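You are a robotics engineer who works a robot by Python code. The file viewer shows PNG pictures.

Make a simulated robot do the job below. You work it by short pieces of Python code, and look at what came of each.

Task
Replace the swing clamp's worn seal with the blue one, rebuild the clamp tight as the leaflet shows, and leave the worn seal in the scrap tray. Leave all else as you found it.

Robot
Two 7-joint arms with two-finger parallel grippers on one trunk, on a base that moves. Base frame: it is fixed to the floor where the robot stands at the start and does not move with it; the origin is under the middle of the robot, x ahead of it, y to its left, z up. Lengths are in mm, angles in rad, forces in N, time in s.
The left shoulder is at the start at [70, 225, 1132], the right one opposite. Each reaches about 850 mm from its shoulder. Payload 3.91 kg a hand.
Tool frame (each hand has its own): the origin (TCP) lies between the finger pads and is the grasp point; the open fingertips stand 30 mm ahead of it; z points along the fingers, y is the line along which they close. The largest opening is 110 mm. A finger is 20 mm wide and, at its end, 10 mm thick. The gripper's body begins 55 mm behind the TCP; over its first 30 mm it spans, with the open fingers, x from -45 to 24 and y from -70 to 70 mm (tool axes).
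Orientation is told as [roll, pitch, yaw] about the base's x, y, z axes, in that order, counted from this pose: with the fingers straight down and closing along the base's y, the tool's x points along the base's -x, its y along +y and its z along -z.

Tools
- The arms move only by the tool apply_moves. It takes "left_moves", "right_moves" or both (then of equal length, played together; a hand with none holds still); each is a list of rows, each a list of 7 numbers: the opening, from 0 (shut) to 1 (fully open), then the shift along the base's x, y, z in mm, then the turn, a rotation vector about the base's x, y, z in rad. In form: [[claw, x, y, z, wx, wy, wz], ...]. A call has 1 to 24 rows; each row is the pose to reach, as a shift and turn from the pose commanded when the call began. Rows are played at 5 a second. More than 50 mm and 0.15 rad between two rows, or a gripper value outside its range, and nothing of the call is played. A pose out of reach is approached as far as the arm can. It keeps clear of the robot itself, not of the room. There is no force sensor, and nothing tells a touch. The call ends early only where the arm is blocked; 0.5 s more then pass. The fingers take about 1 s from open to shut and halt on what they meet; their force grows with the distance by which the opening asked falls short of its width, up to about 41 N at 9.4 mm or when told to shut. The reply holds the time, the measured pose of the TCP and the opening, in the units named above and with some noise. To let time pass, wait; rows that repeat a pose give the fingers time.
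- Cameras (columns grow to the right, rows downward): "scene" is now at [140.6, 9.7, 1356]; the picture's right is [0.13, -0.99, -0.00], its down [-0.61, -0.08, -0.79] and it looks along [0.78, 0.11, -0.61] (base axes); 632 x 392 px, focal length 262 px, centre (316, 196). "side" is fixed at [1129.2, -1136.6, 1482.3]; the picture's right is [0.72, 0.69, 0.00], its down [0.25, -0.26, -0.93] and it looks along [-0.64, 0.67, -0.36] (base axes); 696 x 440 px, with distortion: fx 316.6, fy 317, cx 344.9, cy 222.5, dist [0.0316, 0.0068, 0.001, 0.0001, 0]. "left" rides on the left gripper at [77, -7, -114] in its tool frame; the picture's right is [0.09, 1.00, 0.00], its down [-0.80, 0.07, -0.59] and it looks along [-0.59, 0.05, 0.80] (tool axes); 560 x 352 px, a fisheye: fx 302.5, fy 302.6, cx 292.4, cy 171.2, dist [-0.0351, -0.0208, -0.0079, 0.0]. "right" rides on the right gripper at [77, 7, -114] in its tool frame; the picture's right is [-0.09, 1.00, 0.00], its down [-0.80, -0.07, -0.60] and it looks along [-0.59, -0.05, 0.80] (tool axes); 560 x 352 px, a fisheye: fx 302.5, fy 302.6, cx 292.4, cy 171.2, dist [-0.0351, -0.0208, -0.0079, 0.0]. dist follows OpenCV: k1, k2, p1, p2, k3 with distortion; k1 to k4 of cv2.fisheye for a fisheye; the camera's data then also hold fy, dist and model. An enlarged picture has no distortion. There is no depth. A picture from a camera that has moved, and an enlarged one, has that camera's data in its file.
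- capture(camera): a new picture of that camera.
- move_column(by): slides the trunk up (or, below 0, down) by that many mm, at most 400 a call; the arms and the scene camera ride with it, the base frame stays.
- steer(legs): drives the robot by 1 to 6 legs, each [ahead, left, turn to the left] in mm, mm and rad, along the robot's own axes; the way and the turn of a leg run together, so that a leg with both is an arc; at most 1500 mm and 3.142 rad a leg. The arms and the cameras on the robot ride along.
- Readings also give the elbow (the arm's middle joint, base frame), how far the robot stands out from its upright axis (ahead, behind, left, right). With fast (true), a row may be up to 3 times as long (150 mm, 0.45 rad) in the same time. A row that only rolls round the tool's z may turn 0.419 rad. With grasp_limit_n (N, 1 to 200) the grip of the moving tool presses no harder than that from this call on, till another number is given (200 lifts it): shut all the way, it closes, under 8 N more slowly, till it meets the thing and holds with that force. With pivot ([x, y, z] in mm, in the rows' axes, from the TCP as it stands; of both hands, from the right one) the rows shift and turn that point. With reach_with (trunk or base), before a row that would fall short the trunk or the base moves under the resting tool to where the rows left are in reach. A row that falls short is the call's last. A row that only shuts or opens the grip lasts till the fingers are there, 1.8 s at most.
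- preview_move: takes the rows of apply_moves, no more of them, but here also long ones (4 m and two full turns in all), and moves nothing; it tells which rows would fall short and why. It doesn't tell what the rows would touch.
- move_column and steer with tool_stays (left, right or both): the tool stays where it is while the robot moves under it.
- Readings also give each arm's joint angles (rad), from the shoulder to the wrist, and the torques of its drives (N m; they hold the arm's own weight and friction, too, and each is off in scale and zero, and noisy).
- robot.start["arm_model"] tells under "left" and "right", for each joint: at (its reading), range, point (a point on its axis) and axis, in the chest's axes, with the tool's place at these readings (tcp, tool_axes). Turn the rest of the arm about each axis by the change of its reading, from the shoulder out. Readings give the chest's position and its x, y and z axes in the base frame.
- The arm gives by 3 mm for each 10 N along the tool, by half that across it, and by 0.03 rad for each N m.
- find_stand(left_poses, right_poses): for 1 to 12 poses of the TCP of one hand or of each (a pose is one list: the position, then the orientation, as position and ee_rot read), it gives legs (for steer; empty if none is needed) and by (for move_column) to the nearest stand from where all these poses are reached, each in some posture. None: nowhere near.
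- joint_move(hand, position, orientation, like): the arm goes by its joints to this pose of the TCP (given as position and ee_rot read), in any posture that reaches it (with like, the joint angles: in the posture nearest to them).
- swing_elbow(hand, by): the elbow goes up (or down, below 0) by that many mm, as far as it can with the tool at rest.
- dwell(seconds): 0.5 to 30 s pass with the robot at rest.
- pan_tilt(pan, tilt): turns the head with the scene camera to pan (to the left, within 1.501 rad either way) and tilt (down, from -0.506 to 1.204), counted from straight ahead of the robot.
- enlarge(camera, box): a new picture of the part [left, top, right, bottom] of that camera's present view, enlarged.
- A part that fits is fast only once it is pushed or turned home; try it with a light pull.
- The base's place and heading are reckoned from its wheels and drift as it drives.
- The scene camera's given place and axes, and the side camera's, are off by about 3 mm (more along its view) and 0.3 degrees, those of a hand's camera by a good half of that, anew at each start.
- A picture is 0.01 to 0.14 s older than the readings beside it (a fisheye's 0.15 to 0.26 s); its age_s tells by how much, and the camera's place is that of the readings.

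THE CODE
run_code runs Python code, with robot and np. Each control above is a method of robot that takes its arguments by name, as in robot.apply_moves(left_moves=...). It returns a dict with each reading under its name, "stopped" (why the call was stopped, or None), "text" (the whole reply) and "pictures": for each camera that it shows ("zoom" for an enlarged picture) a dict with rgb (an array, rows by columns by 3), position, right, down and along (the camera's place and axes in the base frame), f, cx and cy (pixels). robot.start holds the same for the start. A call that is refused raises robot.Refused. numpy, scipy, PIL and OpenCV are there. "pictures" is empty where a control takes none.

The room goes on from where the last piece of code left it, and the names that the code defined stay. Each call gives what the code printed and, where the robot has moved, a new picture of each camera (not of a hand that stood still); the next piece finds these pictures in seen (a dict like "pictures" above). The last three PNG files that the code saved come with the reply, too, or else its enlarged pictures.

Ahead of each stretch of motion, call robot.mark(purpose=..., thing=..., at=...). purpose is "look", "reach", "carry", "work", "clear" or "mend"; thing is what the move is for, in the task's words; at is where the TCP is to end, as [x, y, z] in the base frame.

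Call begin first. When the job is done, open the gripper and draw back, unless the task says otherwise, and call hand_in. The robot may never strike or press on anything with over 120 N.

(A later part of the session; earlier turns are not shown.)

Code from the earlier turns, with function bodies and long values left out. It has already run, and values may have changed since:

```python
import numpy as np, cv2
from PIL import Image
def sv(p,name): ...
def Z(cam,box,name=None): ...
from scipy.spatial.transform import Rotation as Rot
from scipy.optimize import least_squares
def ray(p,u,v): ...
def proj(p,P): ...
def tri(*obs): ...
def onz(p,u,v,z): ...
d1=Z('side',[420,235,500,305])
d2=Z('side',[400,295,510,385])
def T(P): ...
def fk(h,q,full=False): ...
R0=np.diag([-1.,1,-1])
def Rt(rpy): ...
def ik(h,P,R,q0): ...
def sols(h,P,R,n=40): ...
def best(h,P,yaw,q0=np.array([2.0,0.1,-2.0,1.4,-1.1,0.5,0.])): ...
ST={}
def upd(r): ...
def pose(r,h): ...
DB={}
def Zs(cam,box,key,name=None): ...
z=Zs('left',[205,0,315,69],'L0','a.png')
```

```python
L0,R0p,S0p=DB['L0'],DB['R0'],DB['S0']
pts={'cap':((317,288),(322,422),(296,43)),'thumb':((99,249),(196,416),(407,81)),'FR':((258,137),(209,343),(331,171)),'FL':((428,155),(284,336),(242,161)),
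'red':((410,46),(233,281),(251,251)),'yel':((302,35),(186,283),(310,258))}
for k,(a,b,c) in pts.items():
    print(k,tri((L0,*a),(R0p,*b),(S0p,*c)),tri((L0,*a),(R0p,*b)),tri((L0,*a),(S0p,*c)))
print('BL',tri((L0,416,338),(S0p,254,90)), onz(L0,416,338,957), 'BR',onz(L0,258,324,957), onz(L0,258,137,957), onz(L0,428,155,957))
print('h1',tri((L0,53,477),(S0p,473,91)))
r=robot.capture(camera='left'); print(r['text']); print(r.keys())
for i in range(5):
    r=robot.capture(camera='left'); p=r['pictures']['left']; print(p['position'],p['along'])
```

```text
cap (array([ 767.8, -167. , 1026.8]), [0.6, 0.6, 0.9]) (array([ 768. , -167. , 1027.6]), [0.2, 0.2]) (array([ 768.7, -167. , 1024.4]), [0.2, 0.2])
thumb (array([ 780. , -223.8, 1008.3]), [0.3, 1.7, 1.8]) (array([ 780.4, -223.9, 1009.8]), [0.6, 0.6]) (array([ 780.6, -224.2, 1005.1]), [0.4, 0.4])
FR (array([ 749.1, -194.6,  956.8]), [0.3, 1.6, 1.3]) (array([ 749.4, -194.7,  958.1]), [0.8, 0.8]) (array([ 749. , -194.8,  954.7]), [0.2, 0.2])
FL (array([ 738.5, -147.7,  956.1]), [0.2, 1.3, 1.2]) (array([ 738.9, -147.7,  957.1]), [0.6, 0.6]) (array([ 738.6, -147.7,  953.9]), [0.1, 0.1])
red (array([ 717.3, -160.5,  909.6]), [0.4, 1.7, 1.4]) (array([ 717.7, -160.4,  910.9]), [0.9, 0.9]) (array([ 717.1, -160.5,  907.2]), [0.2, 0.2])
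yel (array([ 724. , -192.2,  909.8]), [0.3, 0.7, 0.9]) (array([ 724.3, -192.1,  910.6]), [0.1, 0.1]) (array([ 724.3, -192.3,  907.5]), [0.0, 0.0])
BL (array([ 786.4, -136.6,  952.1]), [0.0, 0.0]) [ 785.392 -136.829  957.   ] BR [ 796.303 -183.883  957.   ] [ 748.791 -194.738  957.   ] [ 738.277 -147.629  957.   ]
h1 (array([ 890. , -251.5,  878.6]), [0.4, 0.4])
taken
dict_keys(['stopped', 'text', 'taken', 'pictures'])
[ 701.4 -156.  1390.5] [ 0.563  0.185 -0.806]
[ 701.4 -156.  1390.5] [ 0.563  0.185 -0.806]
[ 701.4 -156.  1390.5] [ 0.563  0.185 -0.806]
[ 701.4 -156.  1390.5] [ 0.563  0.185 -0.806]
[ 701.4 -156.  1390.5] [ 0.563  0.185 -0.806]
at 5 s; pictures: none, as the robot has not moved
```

```python
TH=0.222; AX=np.array([767.4,-165.8,0.])
ex=np.array([np.cos(TH),np.sin(TH),0]); ey=np.array([-np.sin(TH),np.cos(TH),0]); ez=np.array([0,0,1.])
def W(x,y,z): return AX+x*ex+y*ey+z*ez
def T(P): P=np.array(P,float); return np.array([(P-AX)@ex,(P-AX)@ey,P[2]]).round(2)
def Rs(s): return Rot.from_rotvec([s[4],s[5],0]).as_matrix()@Rot.from_rotvec([0,0,s[3]]).as_matrix()@R0
def state(r,h,yaw_near):
    P,R=pose(r,h); z=-R[:,2]; ax=np.cross(ez,z); n=np.linalg.norm(ax); tv=ax/n*np.arcsin(n) if n>1e-9 else np.zeros(3)
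    M=Rot.from_rotvec(-tv).as_matrix()@R@R0; y=np.arctan2(M[1,0],M[0,0]); y+=2*np.pi*np.round((yaw_near-y)/(2*np.pi))
    return np.r_[P,y,tv[:2],r[h+'_gripper_width']]
# state: x y z yaw tiltx tilty opening
CMD={'left':np.array([773.9,-129.0,1275.7,0.222,0.0035,0.003,110.]),'right':np.array([731.5,-561.6,1207.7,0.224,0.003,0.004,110.])}
MEAS={h:CMD[h].copy() for h in CMD}; LOG=[]
def wp(P,yaw,op,v=42,b=0,tilt=None,w=0.14): return dict(P=np.array(P,float),yaw=yaw,op=op,v=v,b=b,tilt=tilt,w=w)
def plan(h,wps,s0=None):
    s0=CMD[h] if s0 is None else s0
    S=[s0.copy()]
    for w in wps:
        p=S[-1]; t=p[4:6] if w['tilt'] is None else w['tilt']
        S.append(np.r_[w['P'],p[3] if w['yaw'] is None else w['yaw'],t,p[6] if w['op'] is None else w['op']])
    S=np.array(S); n=len(wps); L=np.linalg.norm(np.diff(S[:,:3],axis=0),axis=1)
    pts=[S[0]];cap=[];wc=[]; cur=S[0]
    for i in range(n):
        b=wps[i]['b'] if i<n-1 else 0
        if b>0 and L[i]>1e-6 and L[i+1]>1e-6:
            fa=min(b/L[i],0.5 if i>0 else 0.95); fb=min(b/L[i+1],0.5 if i<n-2 else 0.95)
            A=S[i+1]+(S[i]-S[i+1])*fa; B=S[i+1]+(S[i+2]-S[i+1])*fb
        else: A=S[i+1];B=None
        for t in np.linspace(0,1,61)[1:]: pts.append(cur+(A-cur)*t);cap.append(wps[i]['v']);wc.append(wps[i]['w'])
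        cur=A
        if B is not None:
            for t in np.linspace(0,1,41)[1:]:
                pts.append((1-t)**2*A+2*t*(1-t)*S[i+1]+t*t*B);cap.append(wps[i]['v']*(1-t)+wps[i+1]['v']*t);wc.append(min(wps[i]['w'],wps[i+1]['w']))
            cur=B
    pts=np.array(pts);d=np.diff(pts,axis=0);ds=np.linalg.norm(d[:,:3],axis=1);cap=np.array(cap,float)
    # speed with soft start and stop
    v=cap.copy();acc=22.
    vp=8.
    for i in range(len(v)): vp=v[i]=min(v[i],np.sqrt(vp*vp+2*acc*ds[i]))
    vp=4.
    for i in range(len(v))[::-1]: vp=v[i]=min(v[i],np.sqrt(vp*vp+2*acc*ds[i]))
    dt=np.maximum(np.maximum(ds/v,np.linalg.norm(d[:,3:6],axis=1)/np.array(wc)),1e-7)
    tt=np.r_[0,np.cumsum(dt)];N=max(1,int(np.ceil(tt[-1]-1e-3)))
    ts=np.arange(1,N+1)*tt[-1]/N
    return np.stack([np.interp(ts,tt,pts[:,k]) for k in range(7)],1)
def rows(h,SS,s0=None):
    s0=CMD[h] if s0 is None else s0; Rc=Rs(s0)
    return [[float(np.clip(s[6]/110,0,1))]+[float(x) for x in s[:3]-s0[:3]]+[float(x) for x in Rot.from_matrix(Rs(s)@Rc.T).as_rotvec()] for s in SS]
LAST={}
def after(r,hs,quiet=False):
    upd(r); LAST['r']=r
    for h in ['left','right']: MEAS[h]=state(r,h,CMD[h][3])
    LOG.append(({h:CMD[h].copy() for h in CMD},{h:MEAS[h].copy() for h in CMD},{k:v for k,v in r.items() if k!='pictures'}))
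    if r['stopped']: print('STOPPED',r['stopped'],r['text'])
    if not quiet:
        for h in hs:
            m=MEAS[h];e=m-CMD[h]
            print(h,'t',r['t'],'T',T(m[:3]),'yawT %.3f'%(m[3]-TH),'tilt',m[4:6].round(4),'w',m[6],'| err',np.r_[e[:3]@ex,e[:3]@ey,e[2]].round(2),e[3:6].round(4),'q',np.array(r[h+'_joint angles']).round(2))
def play(quiet=False,kw={},**SS):
    N=max(len(s) for s in SS.values())
    SS={h:np.vstack([s]+[s[-1:]]*(N-len(s))) for h,s in SS.items()}
    k=int(np.ceil(N/24)); 
    for idx in np.array_split(np.arange(N),k):
        r=robot.apply_moves(**{h+'_moves':rows(h,s[idx]) for h,s in SS.items()},**kw)
        for h,s in SS.items(): CMD[h]=s[idx[-1]].copy()
        after(r,SS.keys(),quiet or idx[-1]<N-1)
        if r['stopped']: break
    return r
def go(h,*wps,quiet=False,**kw): return play(quiet=quiet,kw=kw,**{h:plan(h,wps)})
def mark(p,thing,at): robot.mark(purpose=p,thing=thing,at=[round(float(x),1) for x in at])
def prev(h,*wps):
    S=plan(h,wps); idx=np.unique(np.linspace(0,len(S)-1,min(len(S),24)).round().astype(int))
    print(len(S),robot.preview_move(**{h+'_moves':rows(h,S[idx])})['text'])
YL=TH-np.pi/2; YR=TH+np.pi/2
w1=wp(W(0,0,1072),YL,48,tilt=[0,0])
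prev('left',w1)
mark('reach','cap of the swing clamp',W(0,0,1043))
r=go('left',w1); print(r['text'])
```

```text
12 every row is in reach
left t 8.3 T [  -3.4     0.36 1071.7 ] yawT -1.572 tilt [-0.002  0.005] w 47.5 | err [-3.4   0.36 -0.3 ] [-0.001 -0.002  0.005] q [ 2.32  0.14 -2.27  1.6  -0.98  0.73  1.41]
t: 8.3
left_position: [764.0, -166.2, 1071.7]
left_ee_rot: [-0.005, -0.001, -1.35]
left_gripper_width: 47.5
left_joint angles: [2.321, 0.14, -2.271, 1.597, -0.977, 0.728, 1.41]
left_joint torques: [25.87, 1.26, 5.15, -5.43, -0.12, -0.04, 0.1]
left_elbow: [515.5, -7.5, 1426.7]
right_position: [731.6, -562.1, 1208.4]
right_ee_rot: [0.002, 0.001, 0.224]
right_gripper_width: 109.9
right_joint angles: [-0.04, 2.386, 0.391, 1.955, -1.466, 0.859, 2.19]
right_joint torques: [7.42, 7.13, 3.9, -5.35, 0.0, 0.01, 0.0]
right_elbow: [467.7, -714.2, 1453.7]
left joints allow a turn about the tool's z of: [4.538, -1.745]
trunk travel left (down, up): [-726.0, 214.0]
robot x, y, heading: [275.3, -322.9, 0.227]
stands out: [564.0, 265.0, 321.0, 508.0]
chest position: [283.5, -320.2, 1230.7]
chest axes: [[0.9752, 0.2211, -0.0036], [-0.2211, 0.9753, 0.0013], [0.0038, -0.0004, 1.0]]
head pan, tilt: [0.134, 0.654]
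at 8 s; pictures: scene, left, side
```

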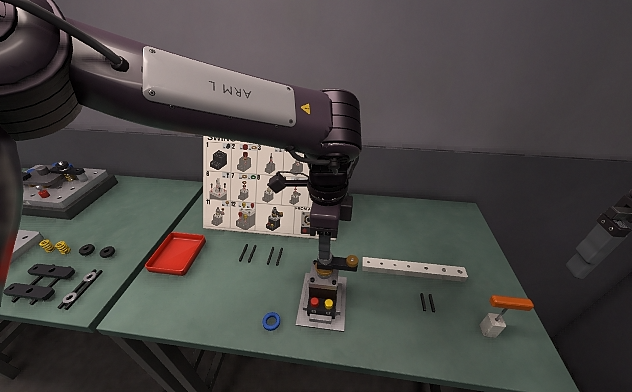

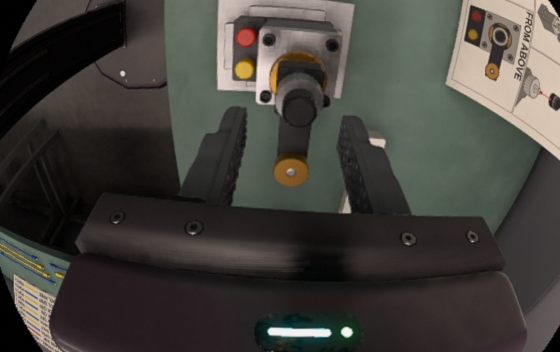

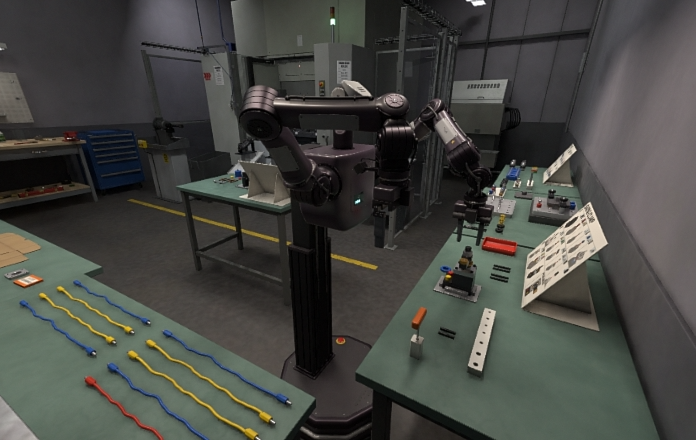

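```python
def Zs(cam,box,key,name=None):
    r=robot.enlarge(camera=cam,box=[float(b) for b in box]); z=dict(r['pictures']['zoom']); z['cam']=cam
    if cam in MEAS: z['st']=MEAS[cam].copy()
    z['all']={h:MEAS[h].copy() for h in MEAS}
    DB[key]=z
    if name: sv(z,name)
    return z
Zs('left',[225,15,365,155],'L1','a.png');
Zs('side',[425,218,505,298],'D1','b.png');
Zs('scene',[285,235,365,295],'S1','c.png');
for k in ['L1','D1','S1']: print(DB[k]['rgb'].shape,DB[k]['f'])
```

```text
(560, 560, 3) 1042.8
(441, 696, 3) 1752.3
(392, 632, 3) 1713.9
at 8 s; pictures: a.png, b.png, c.png
```

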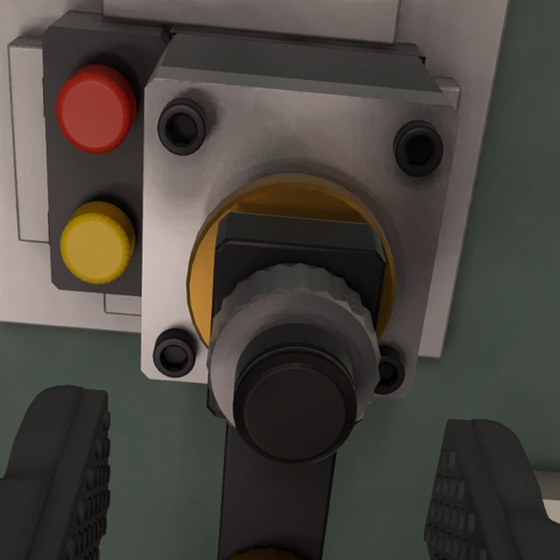

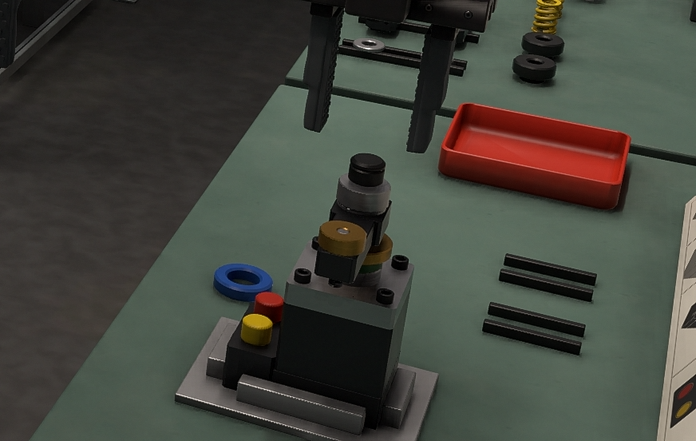

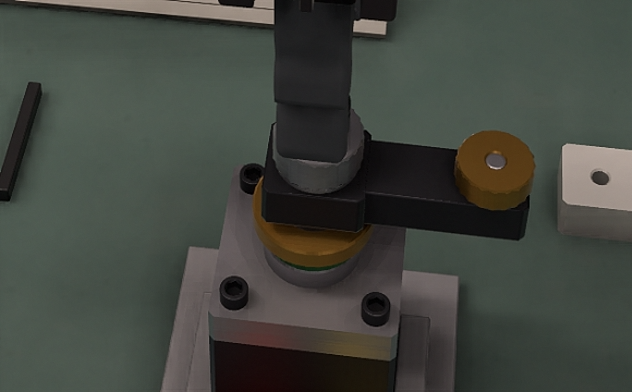

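```python
CAL={c:np.zeros(6) for c in ['left','right','scene','side']}
def corr(p,cal=None,extra=None):
    c=(CAL if cal is None else cal)[p['cam']]
    M=np.array([p['right'],p['down'],p['along']],float).T
    U,_,Vt=np.linalg.svd(M);M=U@Vt
    P=np.array(p['position'],float)+M@c[:3]; M=M@Rot.from_rotvec(c[3:]).as_matrix()
    if extra is not None:
        o=p['st'][:3] if 'st' in p else P
        E=Rot.from_rotvec(extra[3:]).as_matrix(); P=o+extra[:3]+E@(P-o); M=E@M
    q=dict(p); q.update(position=P,right=M[:,0],down=M[:,1],along=M[:,2]); return q
def circ(c,r,n=72,a0=0,a1=2*np.pi):
    a=np.linspace(a0,a1,n); return np.array(c,float)+r*(np.cos(a)[:,None]*ex+np.sin(a)[:,None]*ey)
def tool(s,v): return s[:3]+np.atleast_2d(np.array(v,float))@Rs(s).T
def show(p,name,curves=[],box=None,sc=None,gamma=0.7,marks=[],grid=True,raw=False):
    if isinstance(p,str): p=DB[p]
    q=p if raw else corr(p); im=p['rgb']; H,Wd=im.shape[:2]
    if box is None: box=[0,0,Wd,H]
    if sc is None: sc=min(1000/(box[2]-box[0]),900/(box[3]-box[1]))
    M=np.array([[sc,0,-box[0]*sc],[0,sc,-box[1]*sc]],float)
    o=cv2.warpAffine(im,M,(int((box[2]-box[0])*sc),int((box[3]-box[1])*sc)),flags=cv2.INTER_CUBIC)
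    o=np.ascontiguousarray((255*(o/255.)**gamma).astype(np.uint8))
    cols=[(0,255,255),(255,0,255),(0,255,0),(255,60,60),(255,255,0),(80,140,255)]
    for i,c in enumerate(curves):
        uv=(proj(q,c)-box[:2])*sc
        if len(uv)==1: cv2.drawMarker(o,tuple(int(round(x)) for x in uv[0]),cols[i%6],cv2.MARKER_CROSS,12,1)
        elif len(uv)>20:
            for u in uv: cv2.circle(o,tuple(int(round(x*16)) for x in u),14,cols[i%6],-1,cv2.LINE_AA,4)
        else: cv2.polylines(o,[np.round(uv*16).astype(np.int32)],False,cols[i%6],1,cv2.LINE_AA,4)
    for m in marks: cv2.drawMarker(o,tuple(int(round(x)) for x in (np.array(m)-box[:2])*sc),(255,0,0),cv2.MARKER_CROSS,10,1)
    if grid:
        st=[s for s in (5,10,20,50,100) if s*sc>=55][0]
        for u in range(int(np.ceil(box[0]/st))*st,int(box[2]),st):
            x=int((u-box[0])*sc); cv2.line(o,(x,0),(x,8),(255,255,0),1); cv2.putText(o,str(u),(x+2,20),0,0.4,(255,255,0),1)
        for v in range(int(np.ceil(box[1]/st))*st,int(box[3]),st):
            y=int((v-box[1])*sc); cv2.line(o,(0,y),(8,y),(255,255,0),1); cv2.putText(o,str(v),(10,y+4),0,0.4,(255,255,0),1)
    if name: Image.fromarray(o).save(name)
    return o
def fingers(s,w=None):
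    w=s[6] if w is None else w
    return [tool(s,[[10,k*w/2,0],[10,k*w/2,30],[-10,k*w/2,30],[-10,k*(w/2+10),30],[10,k*(w/2+10),30],[10,k*w/2,30]]) for k in (1,-1)]
cv=[circ(W(a,b,957),5,36) for a in (-24,24) for b in (-24,24)]+[circ(W(0,0,1027),10)]+fingers(MEAS['left'])
show('L1','a.png',cv)
show('D1','b.png',cv,box=[220,80,460,360])
show('S1','c.png',cv,box=[180,60,560,360]);
```

```text
at 8 s; pictures: a.png, b.png, c.png
```

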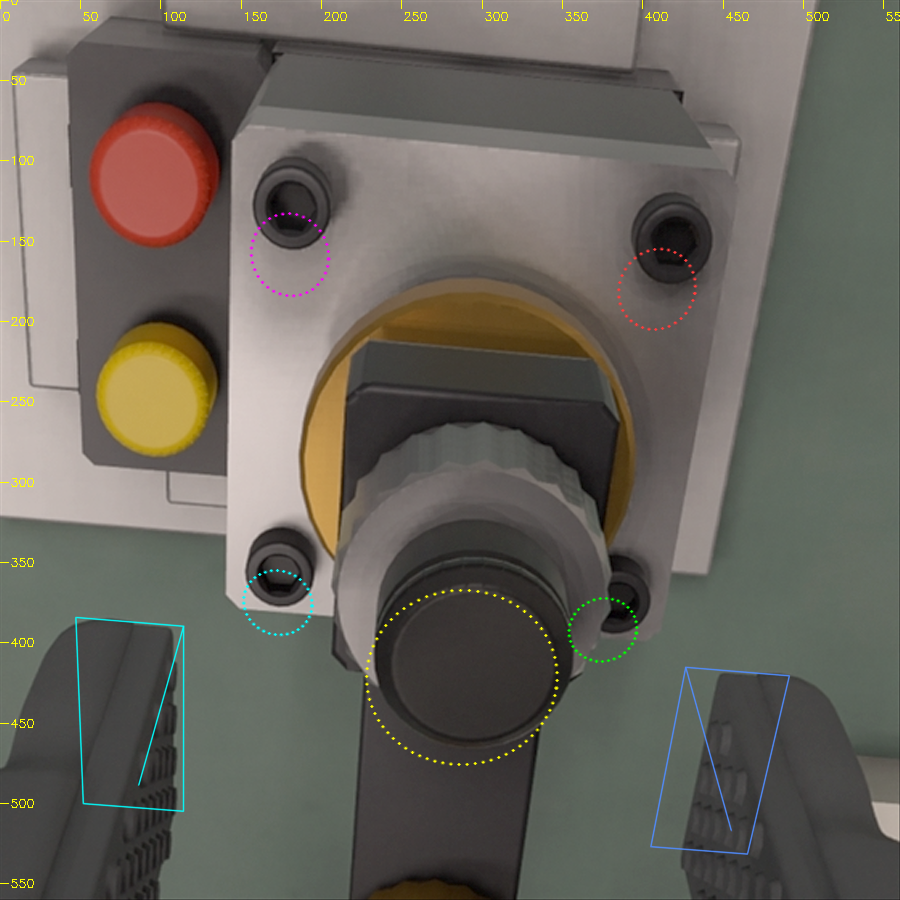

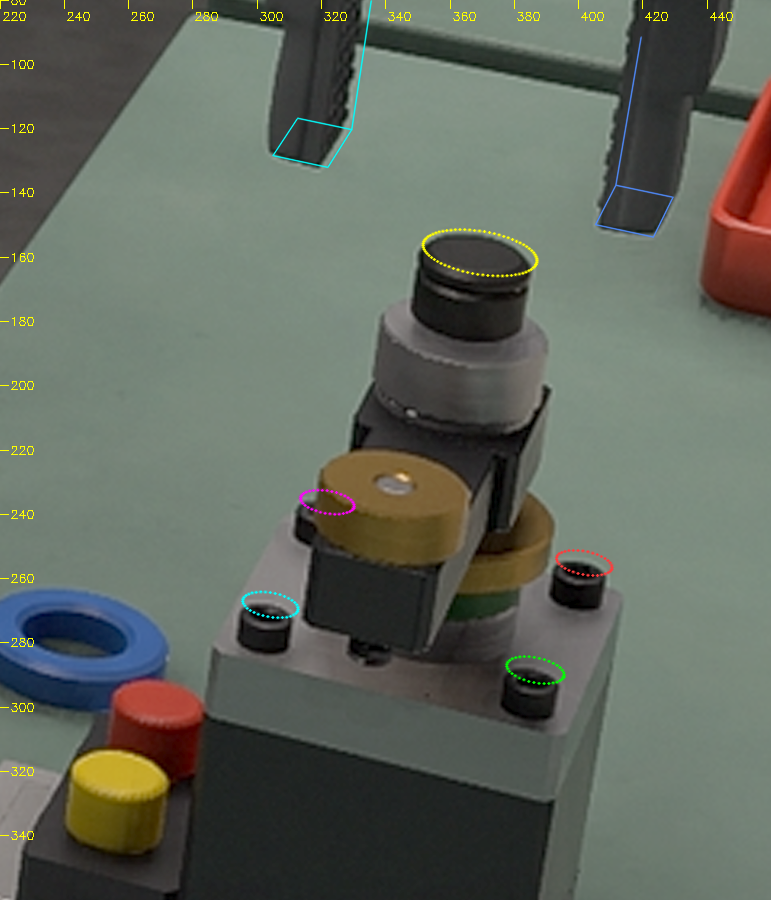

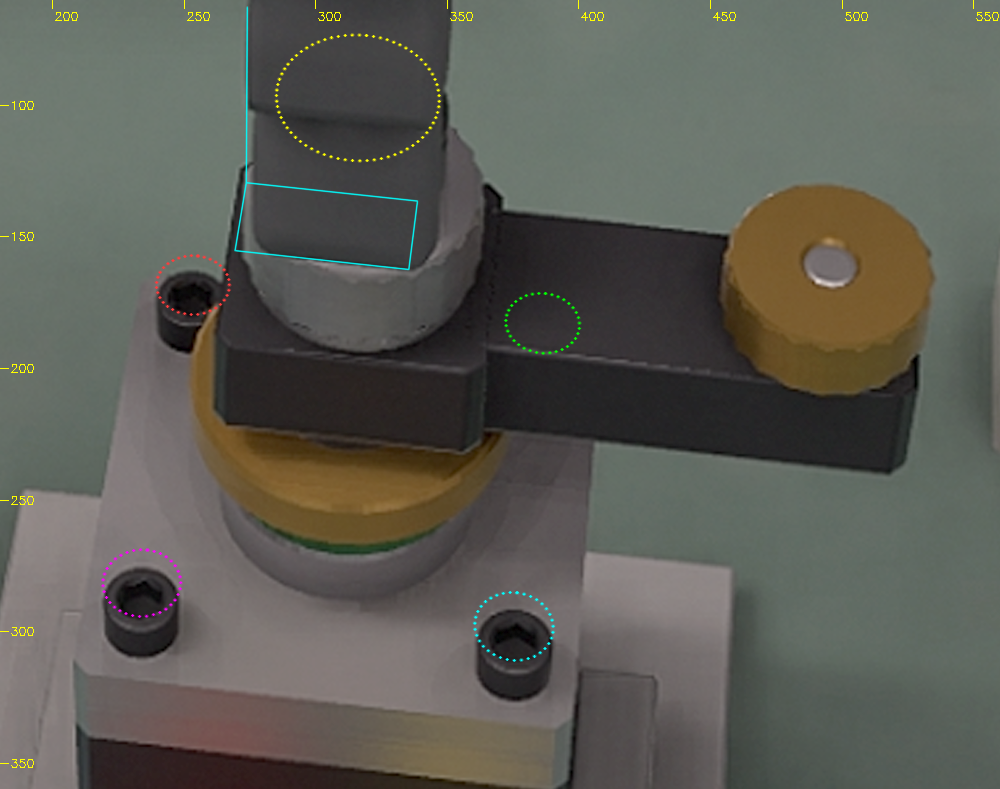

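```python
DB['L0']['st']=np.array([773.9,-129.0,1275.7,0.222,0.0035,0.003,110.]); DB['R0']['st']=np.array([731.5,-561.6,1207.7,0.224,0.003,0.004,110.])
for k,p in [('D00',d1),('D02',d2)]: DB[k]=dict(p,cam='side')
OBS=[]  # key, point name, u, v, sigma px
def add(k,sg=1.0,**d):
    for n,uv in d.items(): OBS.append((k,n,uv[0],uv[1],uv[2] if len(uv)>2 else sg))
add('L0',1.2,cap=(317,288),thumb=(99,249),FR=(258,137),FL=(428,155),BL=(416,338),BR=(258,324),red=(410,46),yel=(302,35),h1=(53,477))
add('R0',1.5,cap=(322,422),thumb=(196,416),FR=(209,343),FL=(284,336),red=(233,281),yel=(186,283))
add('S0',1.0,cap=(296,43),thumb=(407,81),FR=(331,171),FL=(242,161),BL=(254,90),red=(251,251),yel=(310,258),h1=(473,91),h2=(528,97),h3=(583,103))
add('L1',1.2,cap=(294.3,412),FL=(181.7,130.7),BL=(417.5,151.2),FR=(173.6,357.2),BR=(384.6,374.6,2),red=(94,115,2),yel=(95.2,250,2))
add('D1',0.8,FR=(302.8,271),BR=(385.2,291.6),BL=(400.1,257.7),cap=(367.5,159.6),thumb=(343.2,230.3),red=(269.2,298.7),yel=(256.7,321.1))
add('S1',0.8,FL=(234,287.4),FR=(375.8,303.3),BL=(253,173.3),thumb=(495.6,160.8),h1=(599,178))
add('D02',1.0,h1=(517,84),h2=(509,115),h3=(499,149))
# tool points: key, hand, tool coords, u, v, sigma, pose key
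ov=lambda k,v,h='left': proj(DB[k],tool(DB[k]['all'][h],v))[0]
TOB=[('L1','left',[10,0,30],277.3,404.7,(1.5,4),'L1'),
     ('D1','left',[-10,0,30],*(ov('D1',[-10,0,30])+[-0.7,0]),(1,1),'L1'),
     ('S1','left',[0,-34,30] if (tool(MEAS['left'],[0,-34,30])[0]@ex)<(tool(MEAS['left'],[0,34,30])[0]@ex) else [0,34,30],180+344/2.63,60+258/2.63,(1,3),'L1')]
PT={}
def BA(verbose=True,extra=None):
    names=sorted({o[1] for o in OBS}); cams=['left','right','scene','side']; pk=sorted({o[0] for o in OBS if DB[o[0]]['cam'] in('left','right')}|{o[6] for o in TOB})
    P0=[]
    for n in names:
        if n in PT: P0.append(PT[n])
        else:
            ob=[(corr(DB[o[0]]),o[2],o[3]) for o in OBS if o[1]==n]; P0.append(tri(*ob)[0] if len(ob)>1 else onz(*ob[0],900))
    x0=np.r_[np.ravel(P0),np.ravel([CAL[c] for c in cams]),np.zeros(6*len(pk))]; n1=3*len(names)
    sg={'left':[1.8]*3+[.003]*3,'right':[1.8]*3+[.003]*3,'scene':[3,3,4]+[.005]*3,'side':[8,4,8]+[.008]*3}
    ps=np.array([.25]*3+[.0013]*3)
    def un(x): return dict(zip(names,x[:n1].reshape(-1,3))),dict(zip(cams,x[n1:n1+24].reshape(4,6))),dict(zip(pk,x[n1+24:].reshape(-1,6)))
    def f(x):
        P,cal,E=un(x); Q={k:corr(DB[k],cal,E.get(k)) for k in {o[0] for o in OBS}|{o[0] for o in TOB}}; r=[]
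        for k,n,u,v,s in OBS: r+=list((proj(Q[k],P[n])[0]-[u,v])/s)
        for k,h,v,a,b,s,pkey in TOB:
            st=DB[pkey]['st'];e=E[pkey]; X=st[:3]+e[:3]+Rot.from_rotvec(e[3:]).apply(Rs(st)@np.array(v,float)); r+=list((proj(Q[k],X)[0]-[a,b])/np.array(s))
        for c in cams: r+=list(cal[c]/sg[c])
        for k in pk: r+=list(E[k]/ps)
        zs=[P[n][2] for n in('FL','FR','BL','BR')]; r+=list((np.array(zs)-np.mean(zs))/0.15)
        r+=list((P['FL']+P['BR']-P['FR']-P['BL'])[:2]/0.3)
        if extra: r+=list(extra(P))
        return np.array(r)
    s=least_squares(f,x0,x_scale='jac',loss='soft_l1',f_scale=2); P,cal,E=un(s.x); PT.update(P); CAL.update(cal)
    cov=np.linalg.pinv(s.jac.T@s.jac); sd=np.sqrt(np.diag(cov))
    if verbose:
        for i,n in enumerate(names): print(n,T(P[n]),sd[3*i:3*i+3].round(2))
        for c in cams: print(c,cal[c][:3].round(2),(cal[c][3:]*1000).round(1))
        for k in pk: print(k,E[k][:3].round(2),(E[k][3:]*1000).round(1),end='; ')
        rr=s.fun[:2*len(OBS)].reshape(-1,2); print('\nrms',np.sqrt((rr**2).mean()),[(o[0],o[1],e.round(1)) for o,e in zip(OBS,rr) if np.abs(e).max()>2],s.fun[2*len(OBS):2*len(OBS)+2*len(TOB)].round(1))
    return E
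BA();
```

```text
BL [ 25.1   27.26 953.27] [0.42 0.47 0.81]
BR [ 25.21 -21.28 953.32] [0.46 0.49 0.8 ]
FL [-23.34  27.02 953.29] [0.42 0.43 0.8 ]
FR [-23.29 -21.44 953.33] [0.42 0.44 0.79]
cap [   0.86    0.92 1025.35] [0.39 0.41 0.71]
h1 [ 100.95 -106.77  876.98] [0.83 0.79 1.32]
h2 [ 101.35 -142.32  877.34] [0.98 1.04 1.42]
h3 [ 101.15 -177.61  876.92] [1.05 1.11 1.46]
red [-47.13  19.29 906.53] [0.5  0.52 1.02]
thumb [   0.77  -57.05 1004.37] [0.46 0.47 0.75]
yel [-47.1  -13.18 906.61] [0.51 0.52 1.  ]
left [-1.69 -0.72  5.1 ] [1.5 6.3 4.1]
right [-0.67 -0.86  0.01] [ 1.6  0.2 -0. ]
scene [ 0.51 -1.18 -0.19] [-0.6 -4.5  4. ]
side [-5.24 -0.71  4.69] [-2.1  6.9 -2.1]
L0 [-0.26  0.23  0.02] [1.4 1.2 0.1]; L1 [ 0.27 -0.21 -0.02] [-0.5 -0.1 -0.1]; R0 [-0.01 -0.01 -0.01] [0.  0.2 0.1]; 
rms 0.5398731560101325 [('L0', 'cap', array([ 0.8, -2.1]))] [-1.2 -0.8 -1.3 -0.5 -0.1  1.1]
at 8 s; pictures: none, as the robot has not moved
```

```python
def recenter():
    global AX,TH,ex,ey,YL,YR
    AX=(PT['FL']+PT['FR']+PT['BL']+PT['BR'])/4; zs=AX[2]; AX=AX*[1,1,0]
    a=PT['BL']+PT['BR']-PT['FL']-PT['FR']; b=PT['FL']+PT['BL']-PT['FR']-PT['BR']
    TH=(np.arctan2(a[1],a[0])+np.arctan2(b[1],b[0])-np.pi/2)/2
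    ex=np.array([np.cos(TH),np.sin(TH),0]); ey=np.array([-np.sin(TH),np.cos(TH),0]); YL=TH-np.pi/2; YR=TH+np.pi/2
    print(AX,TH,zs,np.linalg.norm(a)/2,np.linalg.norm(b)/2)
recenter()
DB['D2']=Zs('side',[445,243,485,288],'D2')
cv=[circ(W(0,0,1024),10),circ(W(0,0,1011),15.5),circ(W(0,0,999),15.5),circ(W(0,0,970),20.5),circ(W(0,0,947.3),17)]
show('L1','a.png',cv,box=[150,130,450,480])
show('D1','b.png',cv,box=[280,140,440,320])
show('S1','c.png',cv,box=[200,80,440,330]);
```

```text
[ 767.662 -162.777    0.   ] 0.22491405654429708 953.3025782652286 48.472158528564684 48.50086270920642
at 8 s; pictures: a.png, b.png, c.png
```

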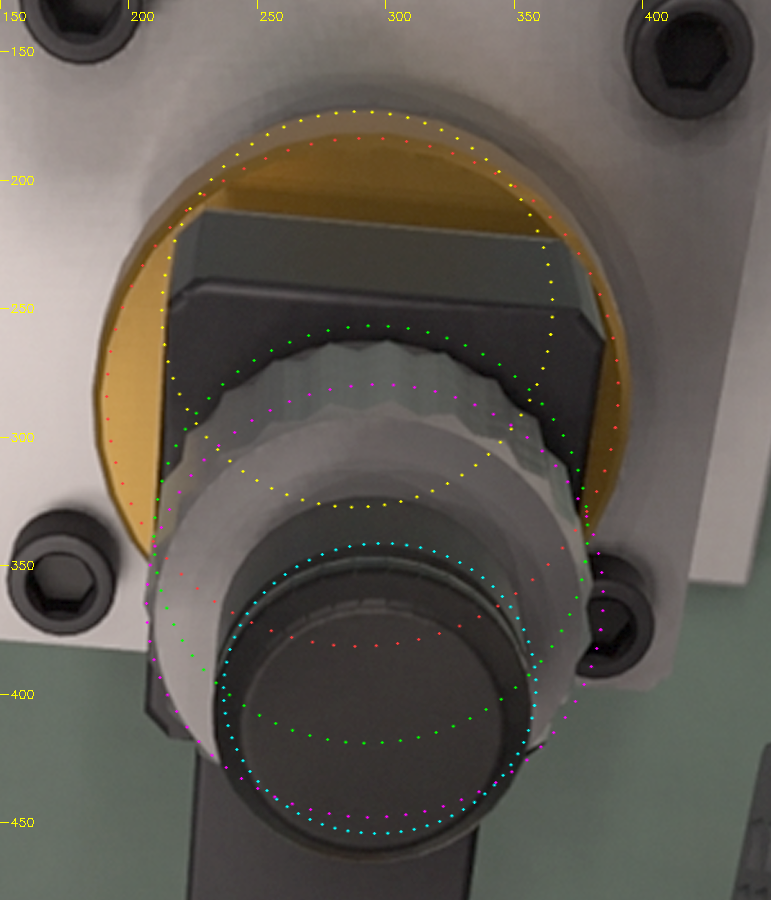

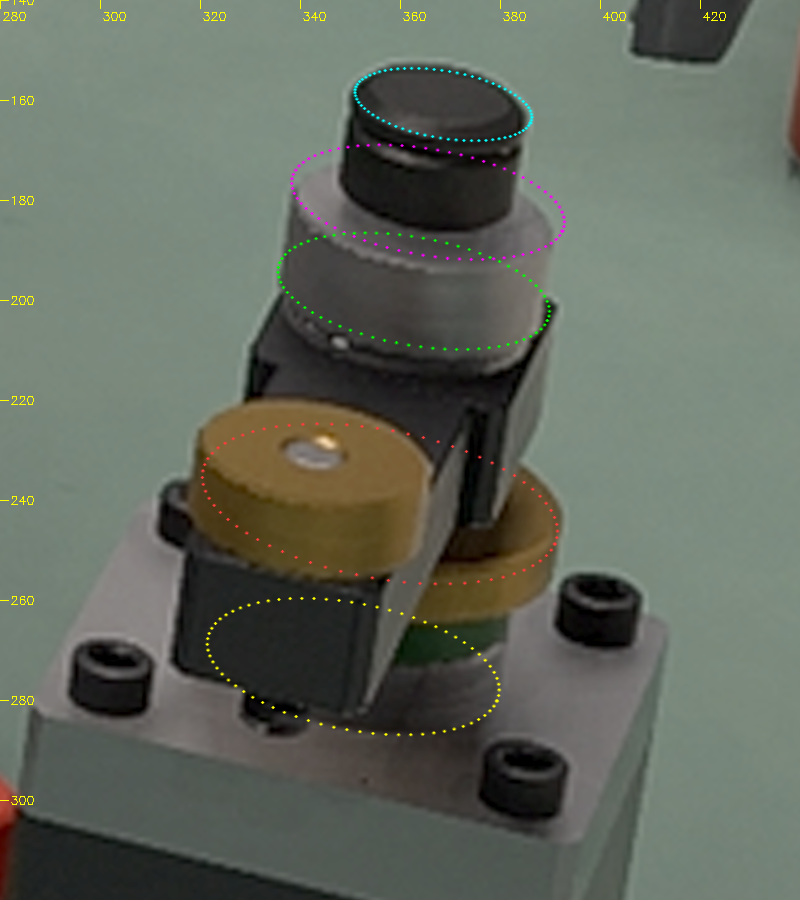

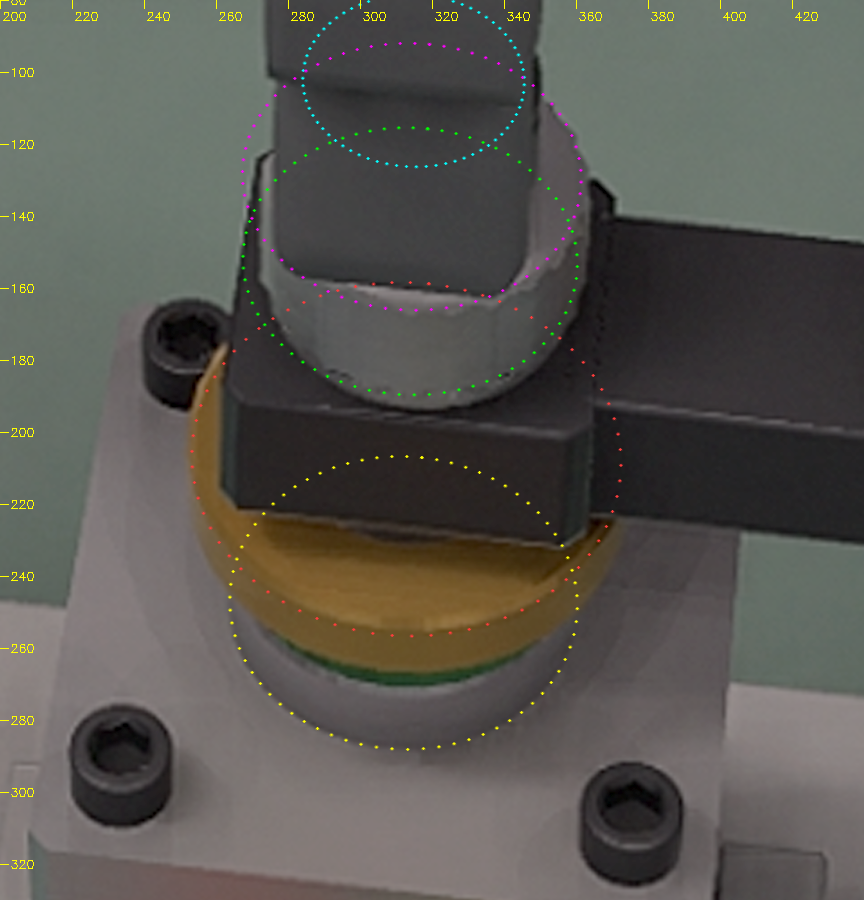

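```python
BIAS={h:np.zeros(6) for h in CMD}
def setbias(h): BIAS[h]=(MEAS[h]-CMD[h])[:6].copy()
def aim(h,P,yaw,op,tilt=(0,0),**k):
    b=BIAS[h]; return wp(np.array(P,float)-b[:3],None if yaw is None else yaw-b[3],op,tilt=np.array(tilt)-b[4:6],**k)
def rel(h,d,op=None,dyaw=0,**k): return wp(CMD[h][:3]+d[0]*ex+d[1]*ey+d[2]*ez,CMD[h][3]+dyaw,op,**k)
def grip(h,op,n=None,quiet=False):
    s=CMD[h].copy(); s[6]=op
    return play(quiet=quiet,kw={} if n is None else dict(grasp_limit_n=n),**{h:s[None]})
setbias('left')
r=go('left',aim('left',W(0,-2,1043),YL,36,v=20))
Zs('left',[235,70,355,190],'L2','a.png');
cv=[circ(W(0,-2,1024),10),circ(W(0,-1.3,1010.5),15)]+fingers(MEAS['left'])
show('L2','a.png',cv)
Zs('side',[445,235,495,288],'D3'); show('D3','b.png',cv);
```

```text
left t 9.4 T [  -0.55   -1.23 1044.5 ] yawT -1.566 tilt [ 0.004 -0.002] w 35.4 | err [-3.95  1.14  1.2 ] [0.004 0.002 0.002] q [ 2.26  0.13 -2.28  1.6  -0.96  0.66  1.43]
at 9 s; pictures: scene, left, side, a.png, b.png
```

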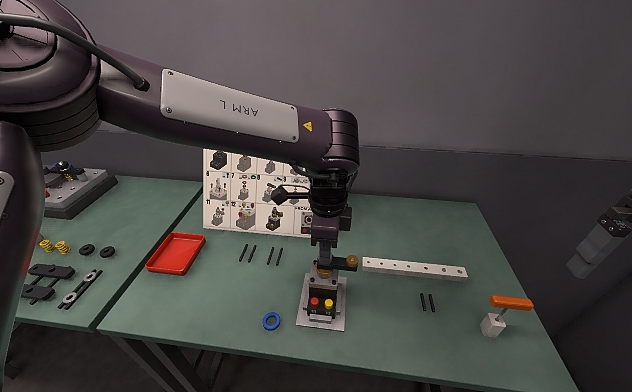

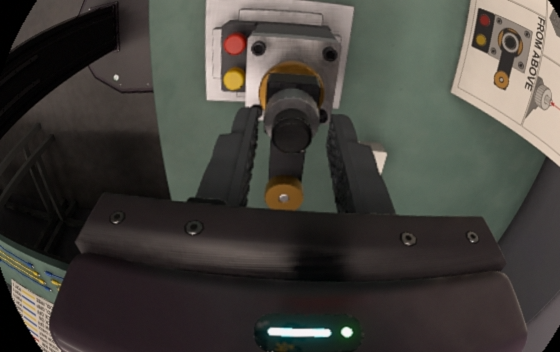

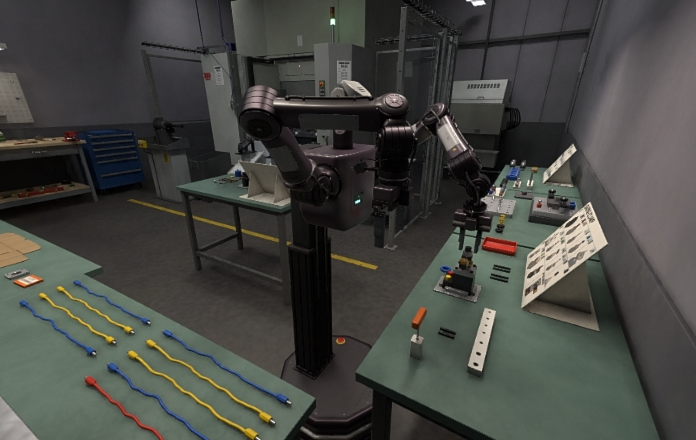

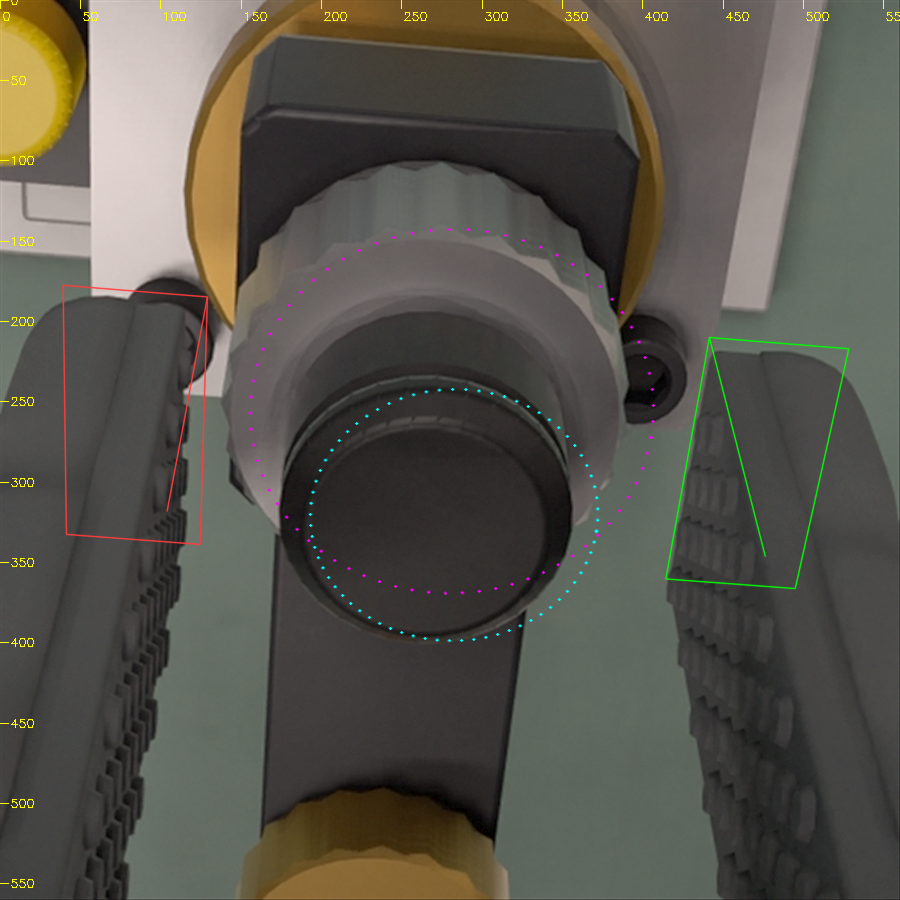

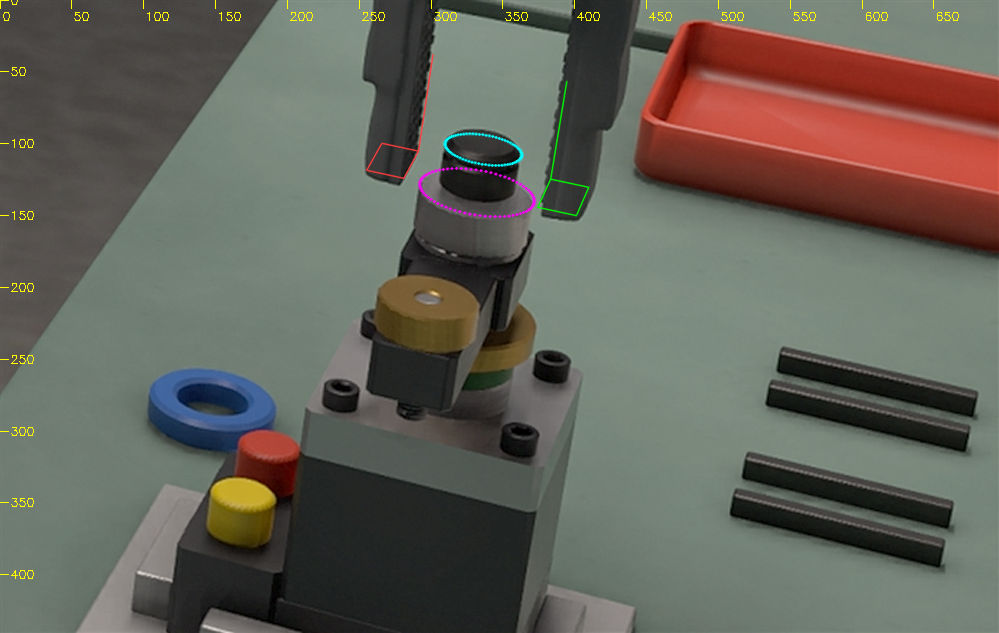

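```python
print(LOG[-1][1])
imgs=[]
for i in range(4):
    r=robot.dwell(seconds=0.5); after(r,[],True)
    print(np.r_[T(MEAS['left'][:3]),MEAS['left'][3]-TH,MEAS['left'][4:]*[1000,1000,1]], np.r_[T(MEAS['right'][:3]),MEAS['right'][3]-TH,MEAS['right'][4:6]*1000], r['left_joint angles'], r['left_joint torques'])
    z=Zs('left',[235,70,355,190],'L2_%d'%i); imgs.append(z); print('   ',z['position'],z['along'],cv2.phaseCorrelate(DB['L2']['rgb'][:170,100:450,1].astype(np.float32),z['rgb'][:170,100:450,1].astype(np.float32))[0])
print(DB['L2']['position'],DB['L2']['along'])
```

```text
{'left': array([ 767.4  , -164.1  , 1044.5  ,   -1.341,    0.004,   -0.002,   35.4  ]), 'right': array([ 731.2  , -562.2  , 1208.5  ,    0.224,    0.002,    0.001,  109.9  ])}
[  -0.45    -1.25  1044.5     -1.566    3.604   -2.238   35.4  ] [-124.21  -381.22  1208.4     -0.001    1.728    1.419] [2.26, 0.134, -2.278, 1.595, -0.958, 0.663, 1.429] [26.44, 1.12, 5.51, -5.14, -0.03, -0.19, 0.14]
    [ 743.1  -92.2 1158.5] [ 0.186 -0.562 -0.806] (5.378355205429472, 4.563975616613973)
[  -0.33    -1.18  1044.5     -1.566    3.604   -2.238   35.4  ] [-124.21  -381.22  1208.4     -0.001    1.728    1.419] [2.26, 0.134, -2.278, 1.595, -0.958, 0.663, 1.429] [26.15, 0.82, 5.6, -5.08, 0.05, -0.13, 0.12]
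    [ 743.2  -92.2 1158.5] [ 0.186 -0.562 -0.806] (6.007694456824339, 3.9470435725536532)
[  -0.43    -1.16  1044.5     -1.566    3.604   -2.238   35.4  ] [-124.21  -381.22  1208.4     -0.001    1.728    1.419] [2.26, 0.134, -2.278, 1.595, -0.958, 0.663, 1.429] [25.78, 0.82, 5.65, -5.36, -0.02, -0.12, 0.16]
    [ 743.1  -92.2 1158.5] [ 0.186 -0.562 -0.806] (6.145981917967418, 3.9927194528550274)
[  -0.45    -1.25  1044.5     -1.566    3.604   -2.238   35.4  ] [-124.21  -381.22  1208.4     -0.001    1.728    1.419] [2.26, 0.134, -2.278, 1.595, -0.958, 0.663, 1.429] [25.78, 1.23, 5.34, -5.68, 0.04, -0.16, 0.17]
    [ 743.1  -92.2 1158.5] [ 0.186 -0.562 -0.806] (6.271136625908753, 3.982646289644279)
[ 743.   -92.2 1158.5] [ 0.186 -0.562 -0.806]
at 11 s; pictures: scene, side, 055_zoom.png, 057_zoom.png, 059_zoom.png
```

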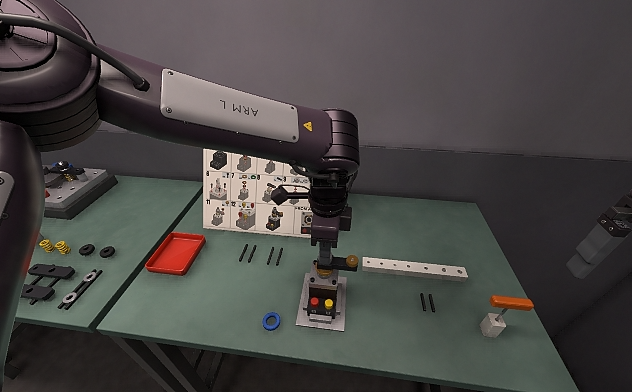

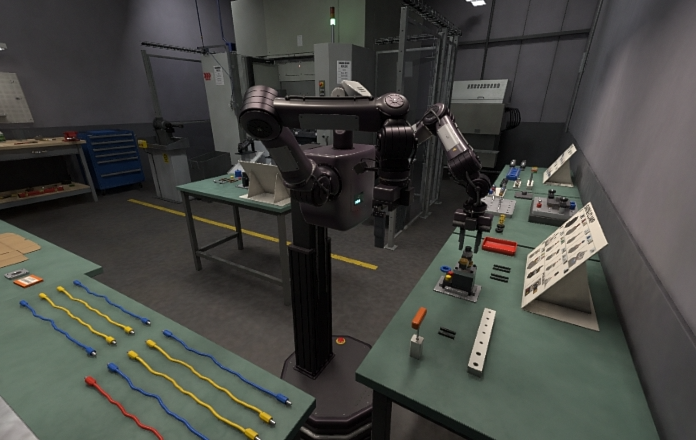

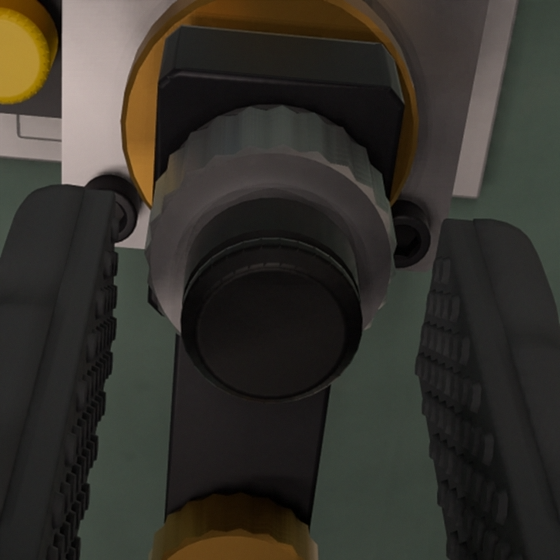

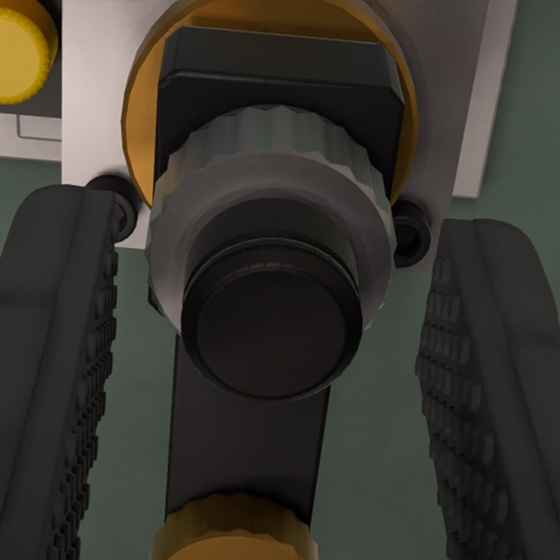

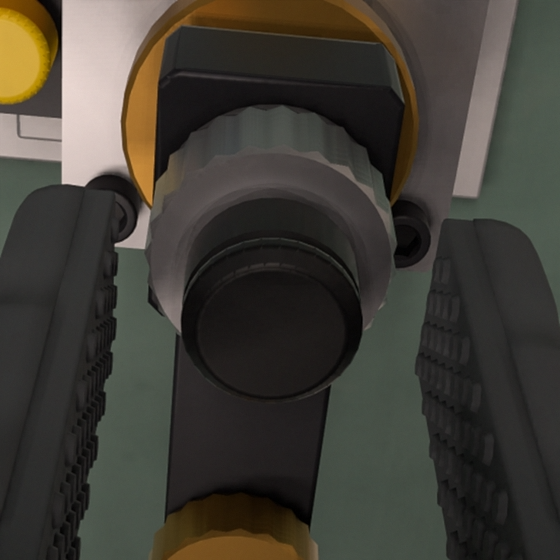

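```python
Zs('left',[215,25,355,215],'L3')
cv=[circ(PT[k],5,36) for k in('FL','FR','BL','BR')]+[PT['cap'][None],PT['thumb'][None],PT['red'][None],PT['yel'][None]]
show('L3','a.png',cv,box=[50,0,450,300])
show('L3','b.png',cv,box=[100,230,460,560])
Zs('scene',[295,240,355,300],'S3'); show('S3','c.png',cv+fingers(MEAS['left']),box=[150,0,500,330]);
```

```text
at 11 s; pictures: a.png, b.png, c.png
```

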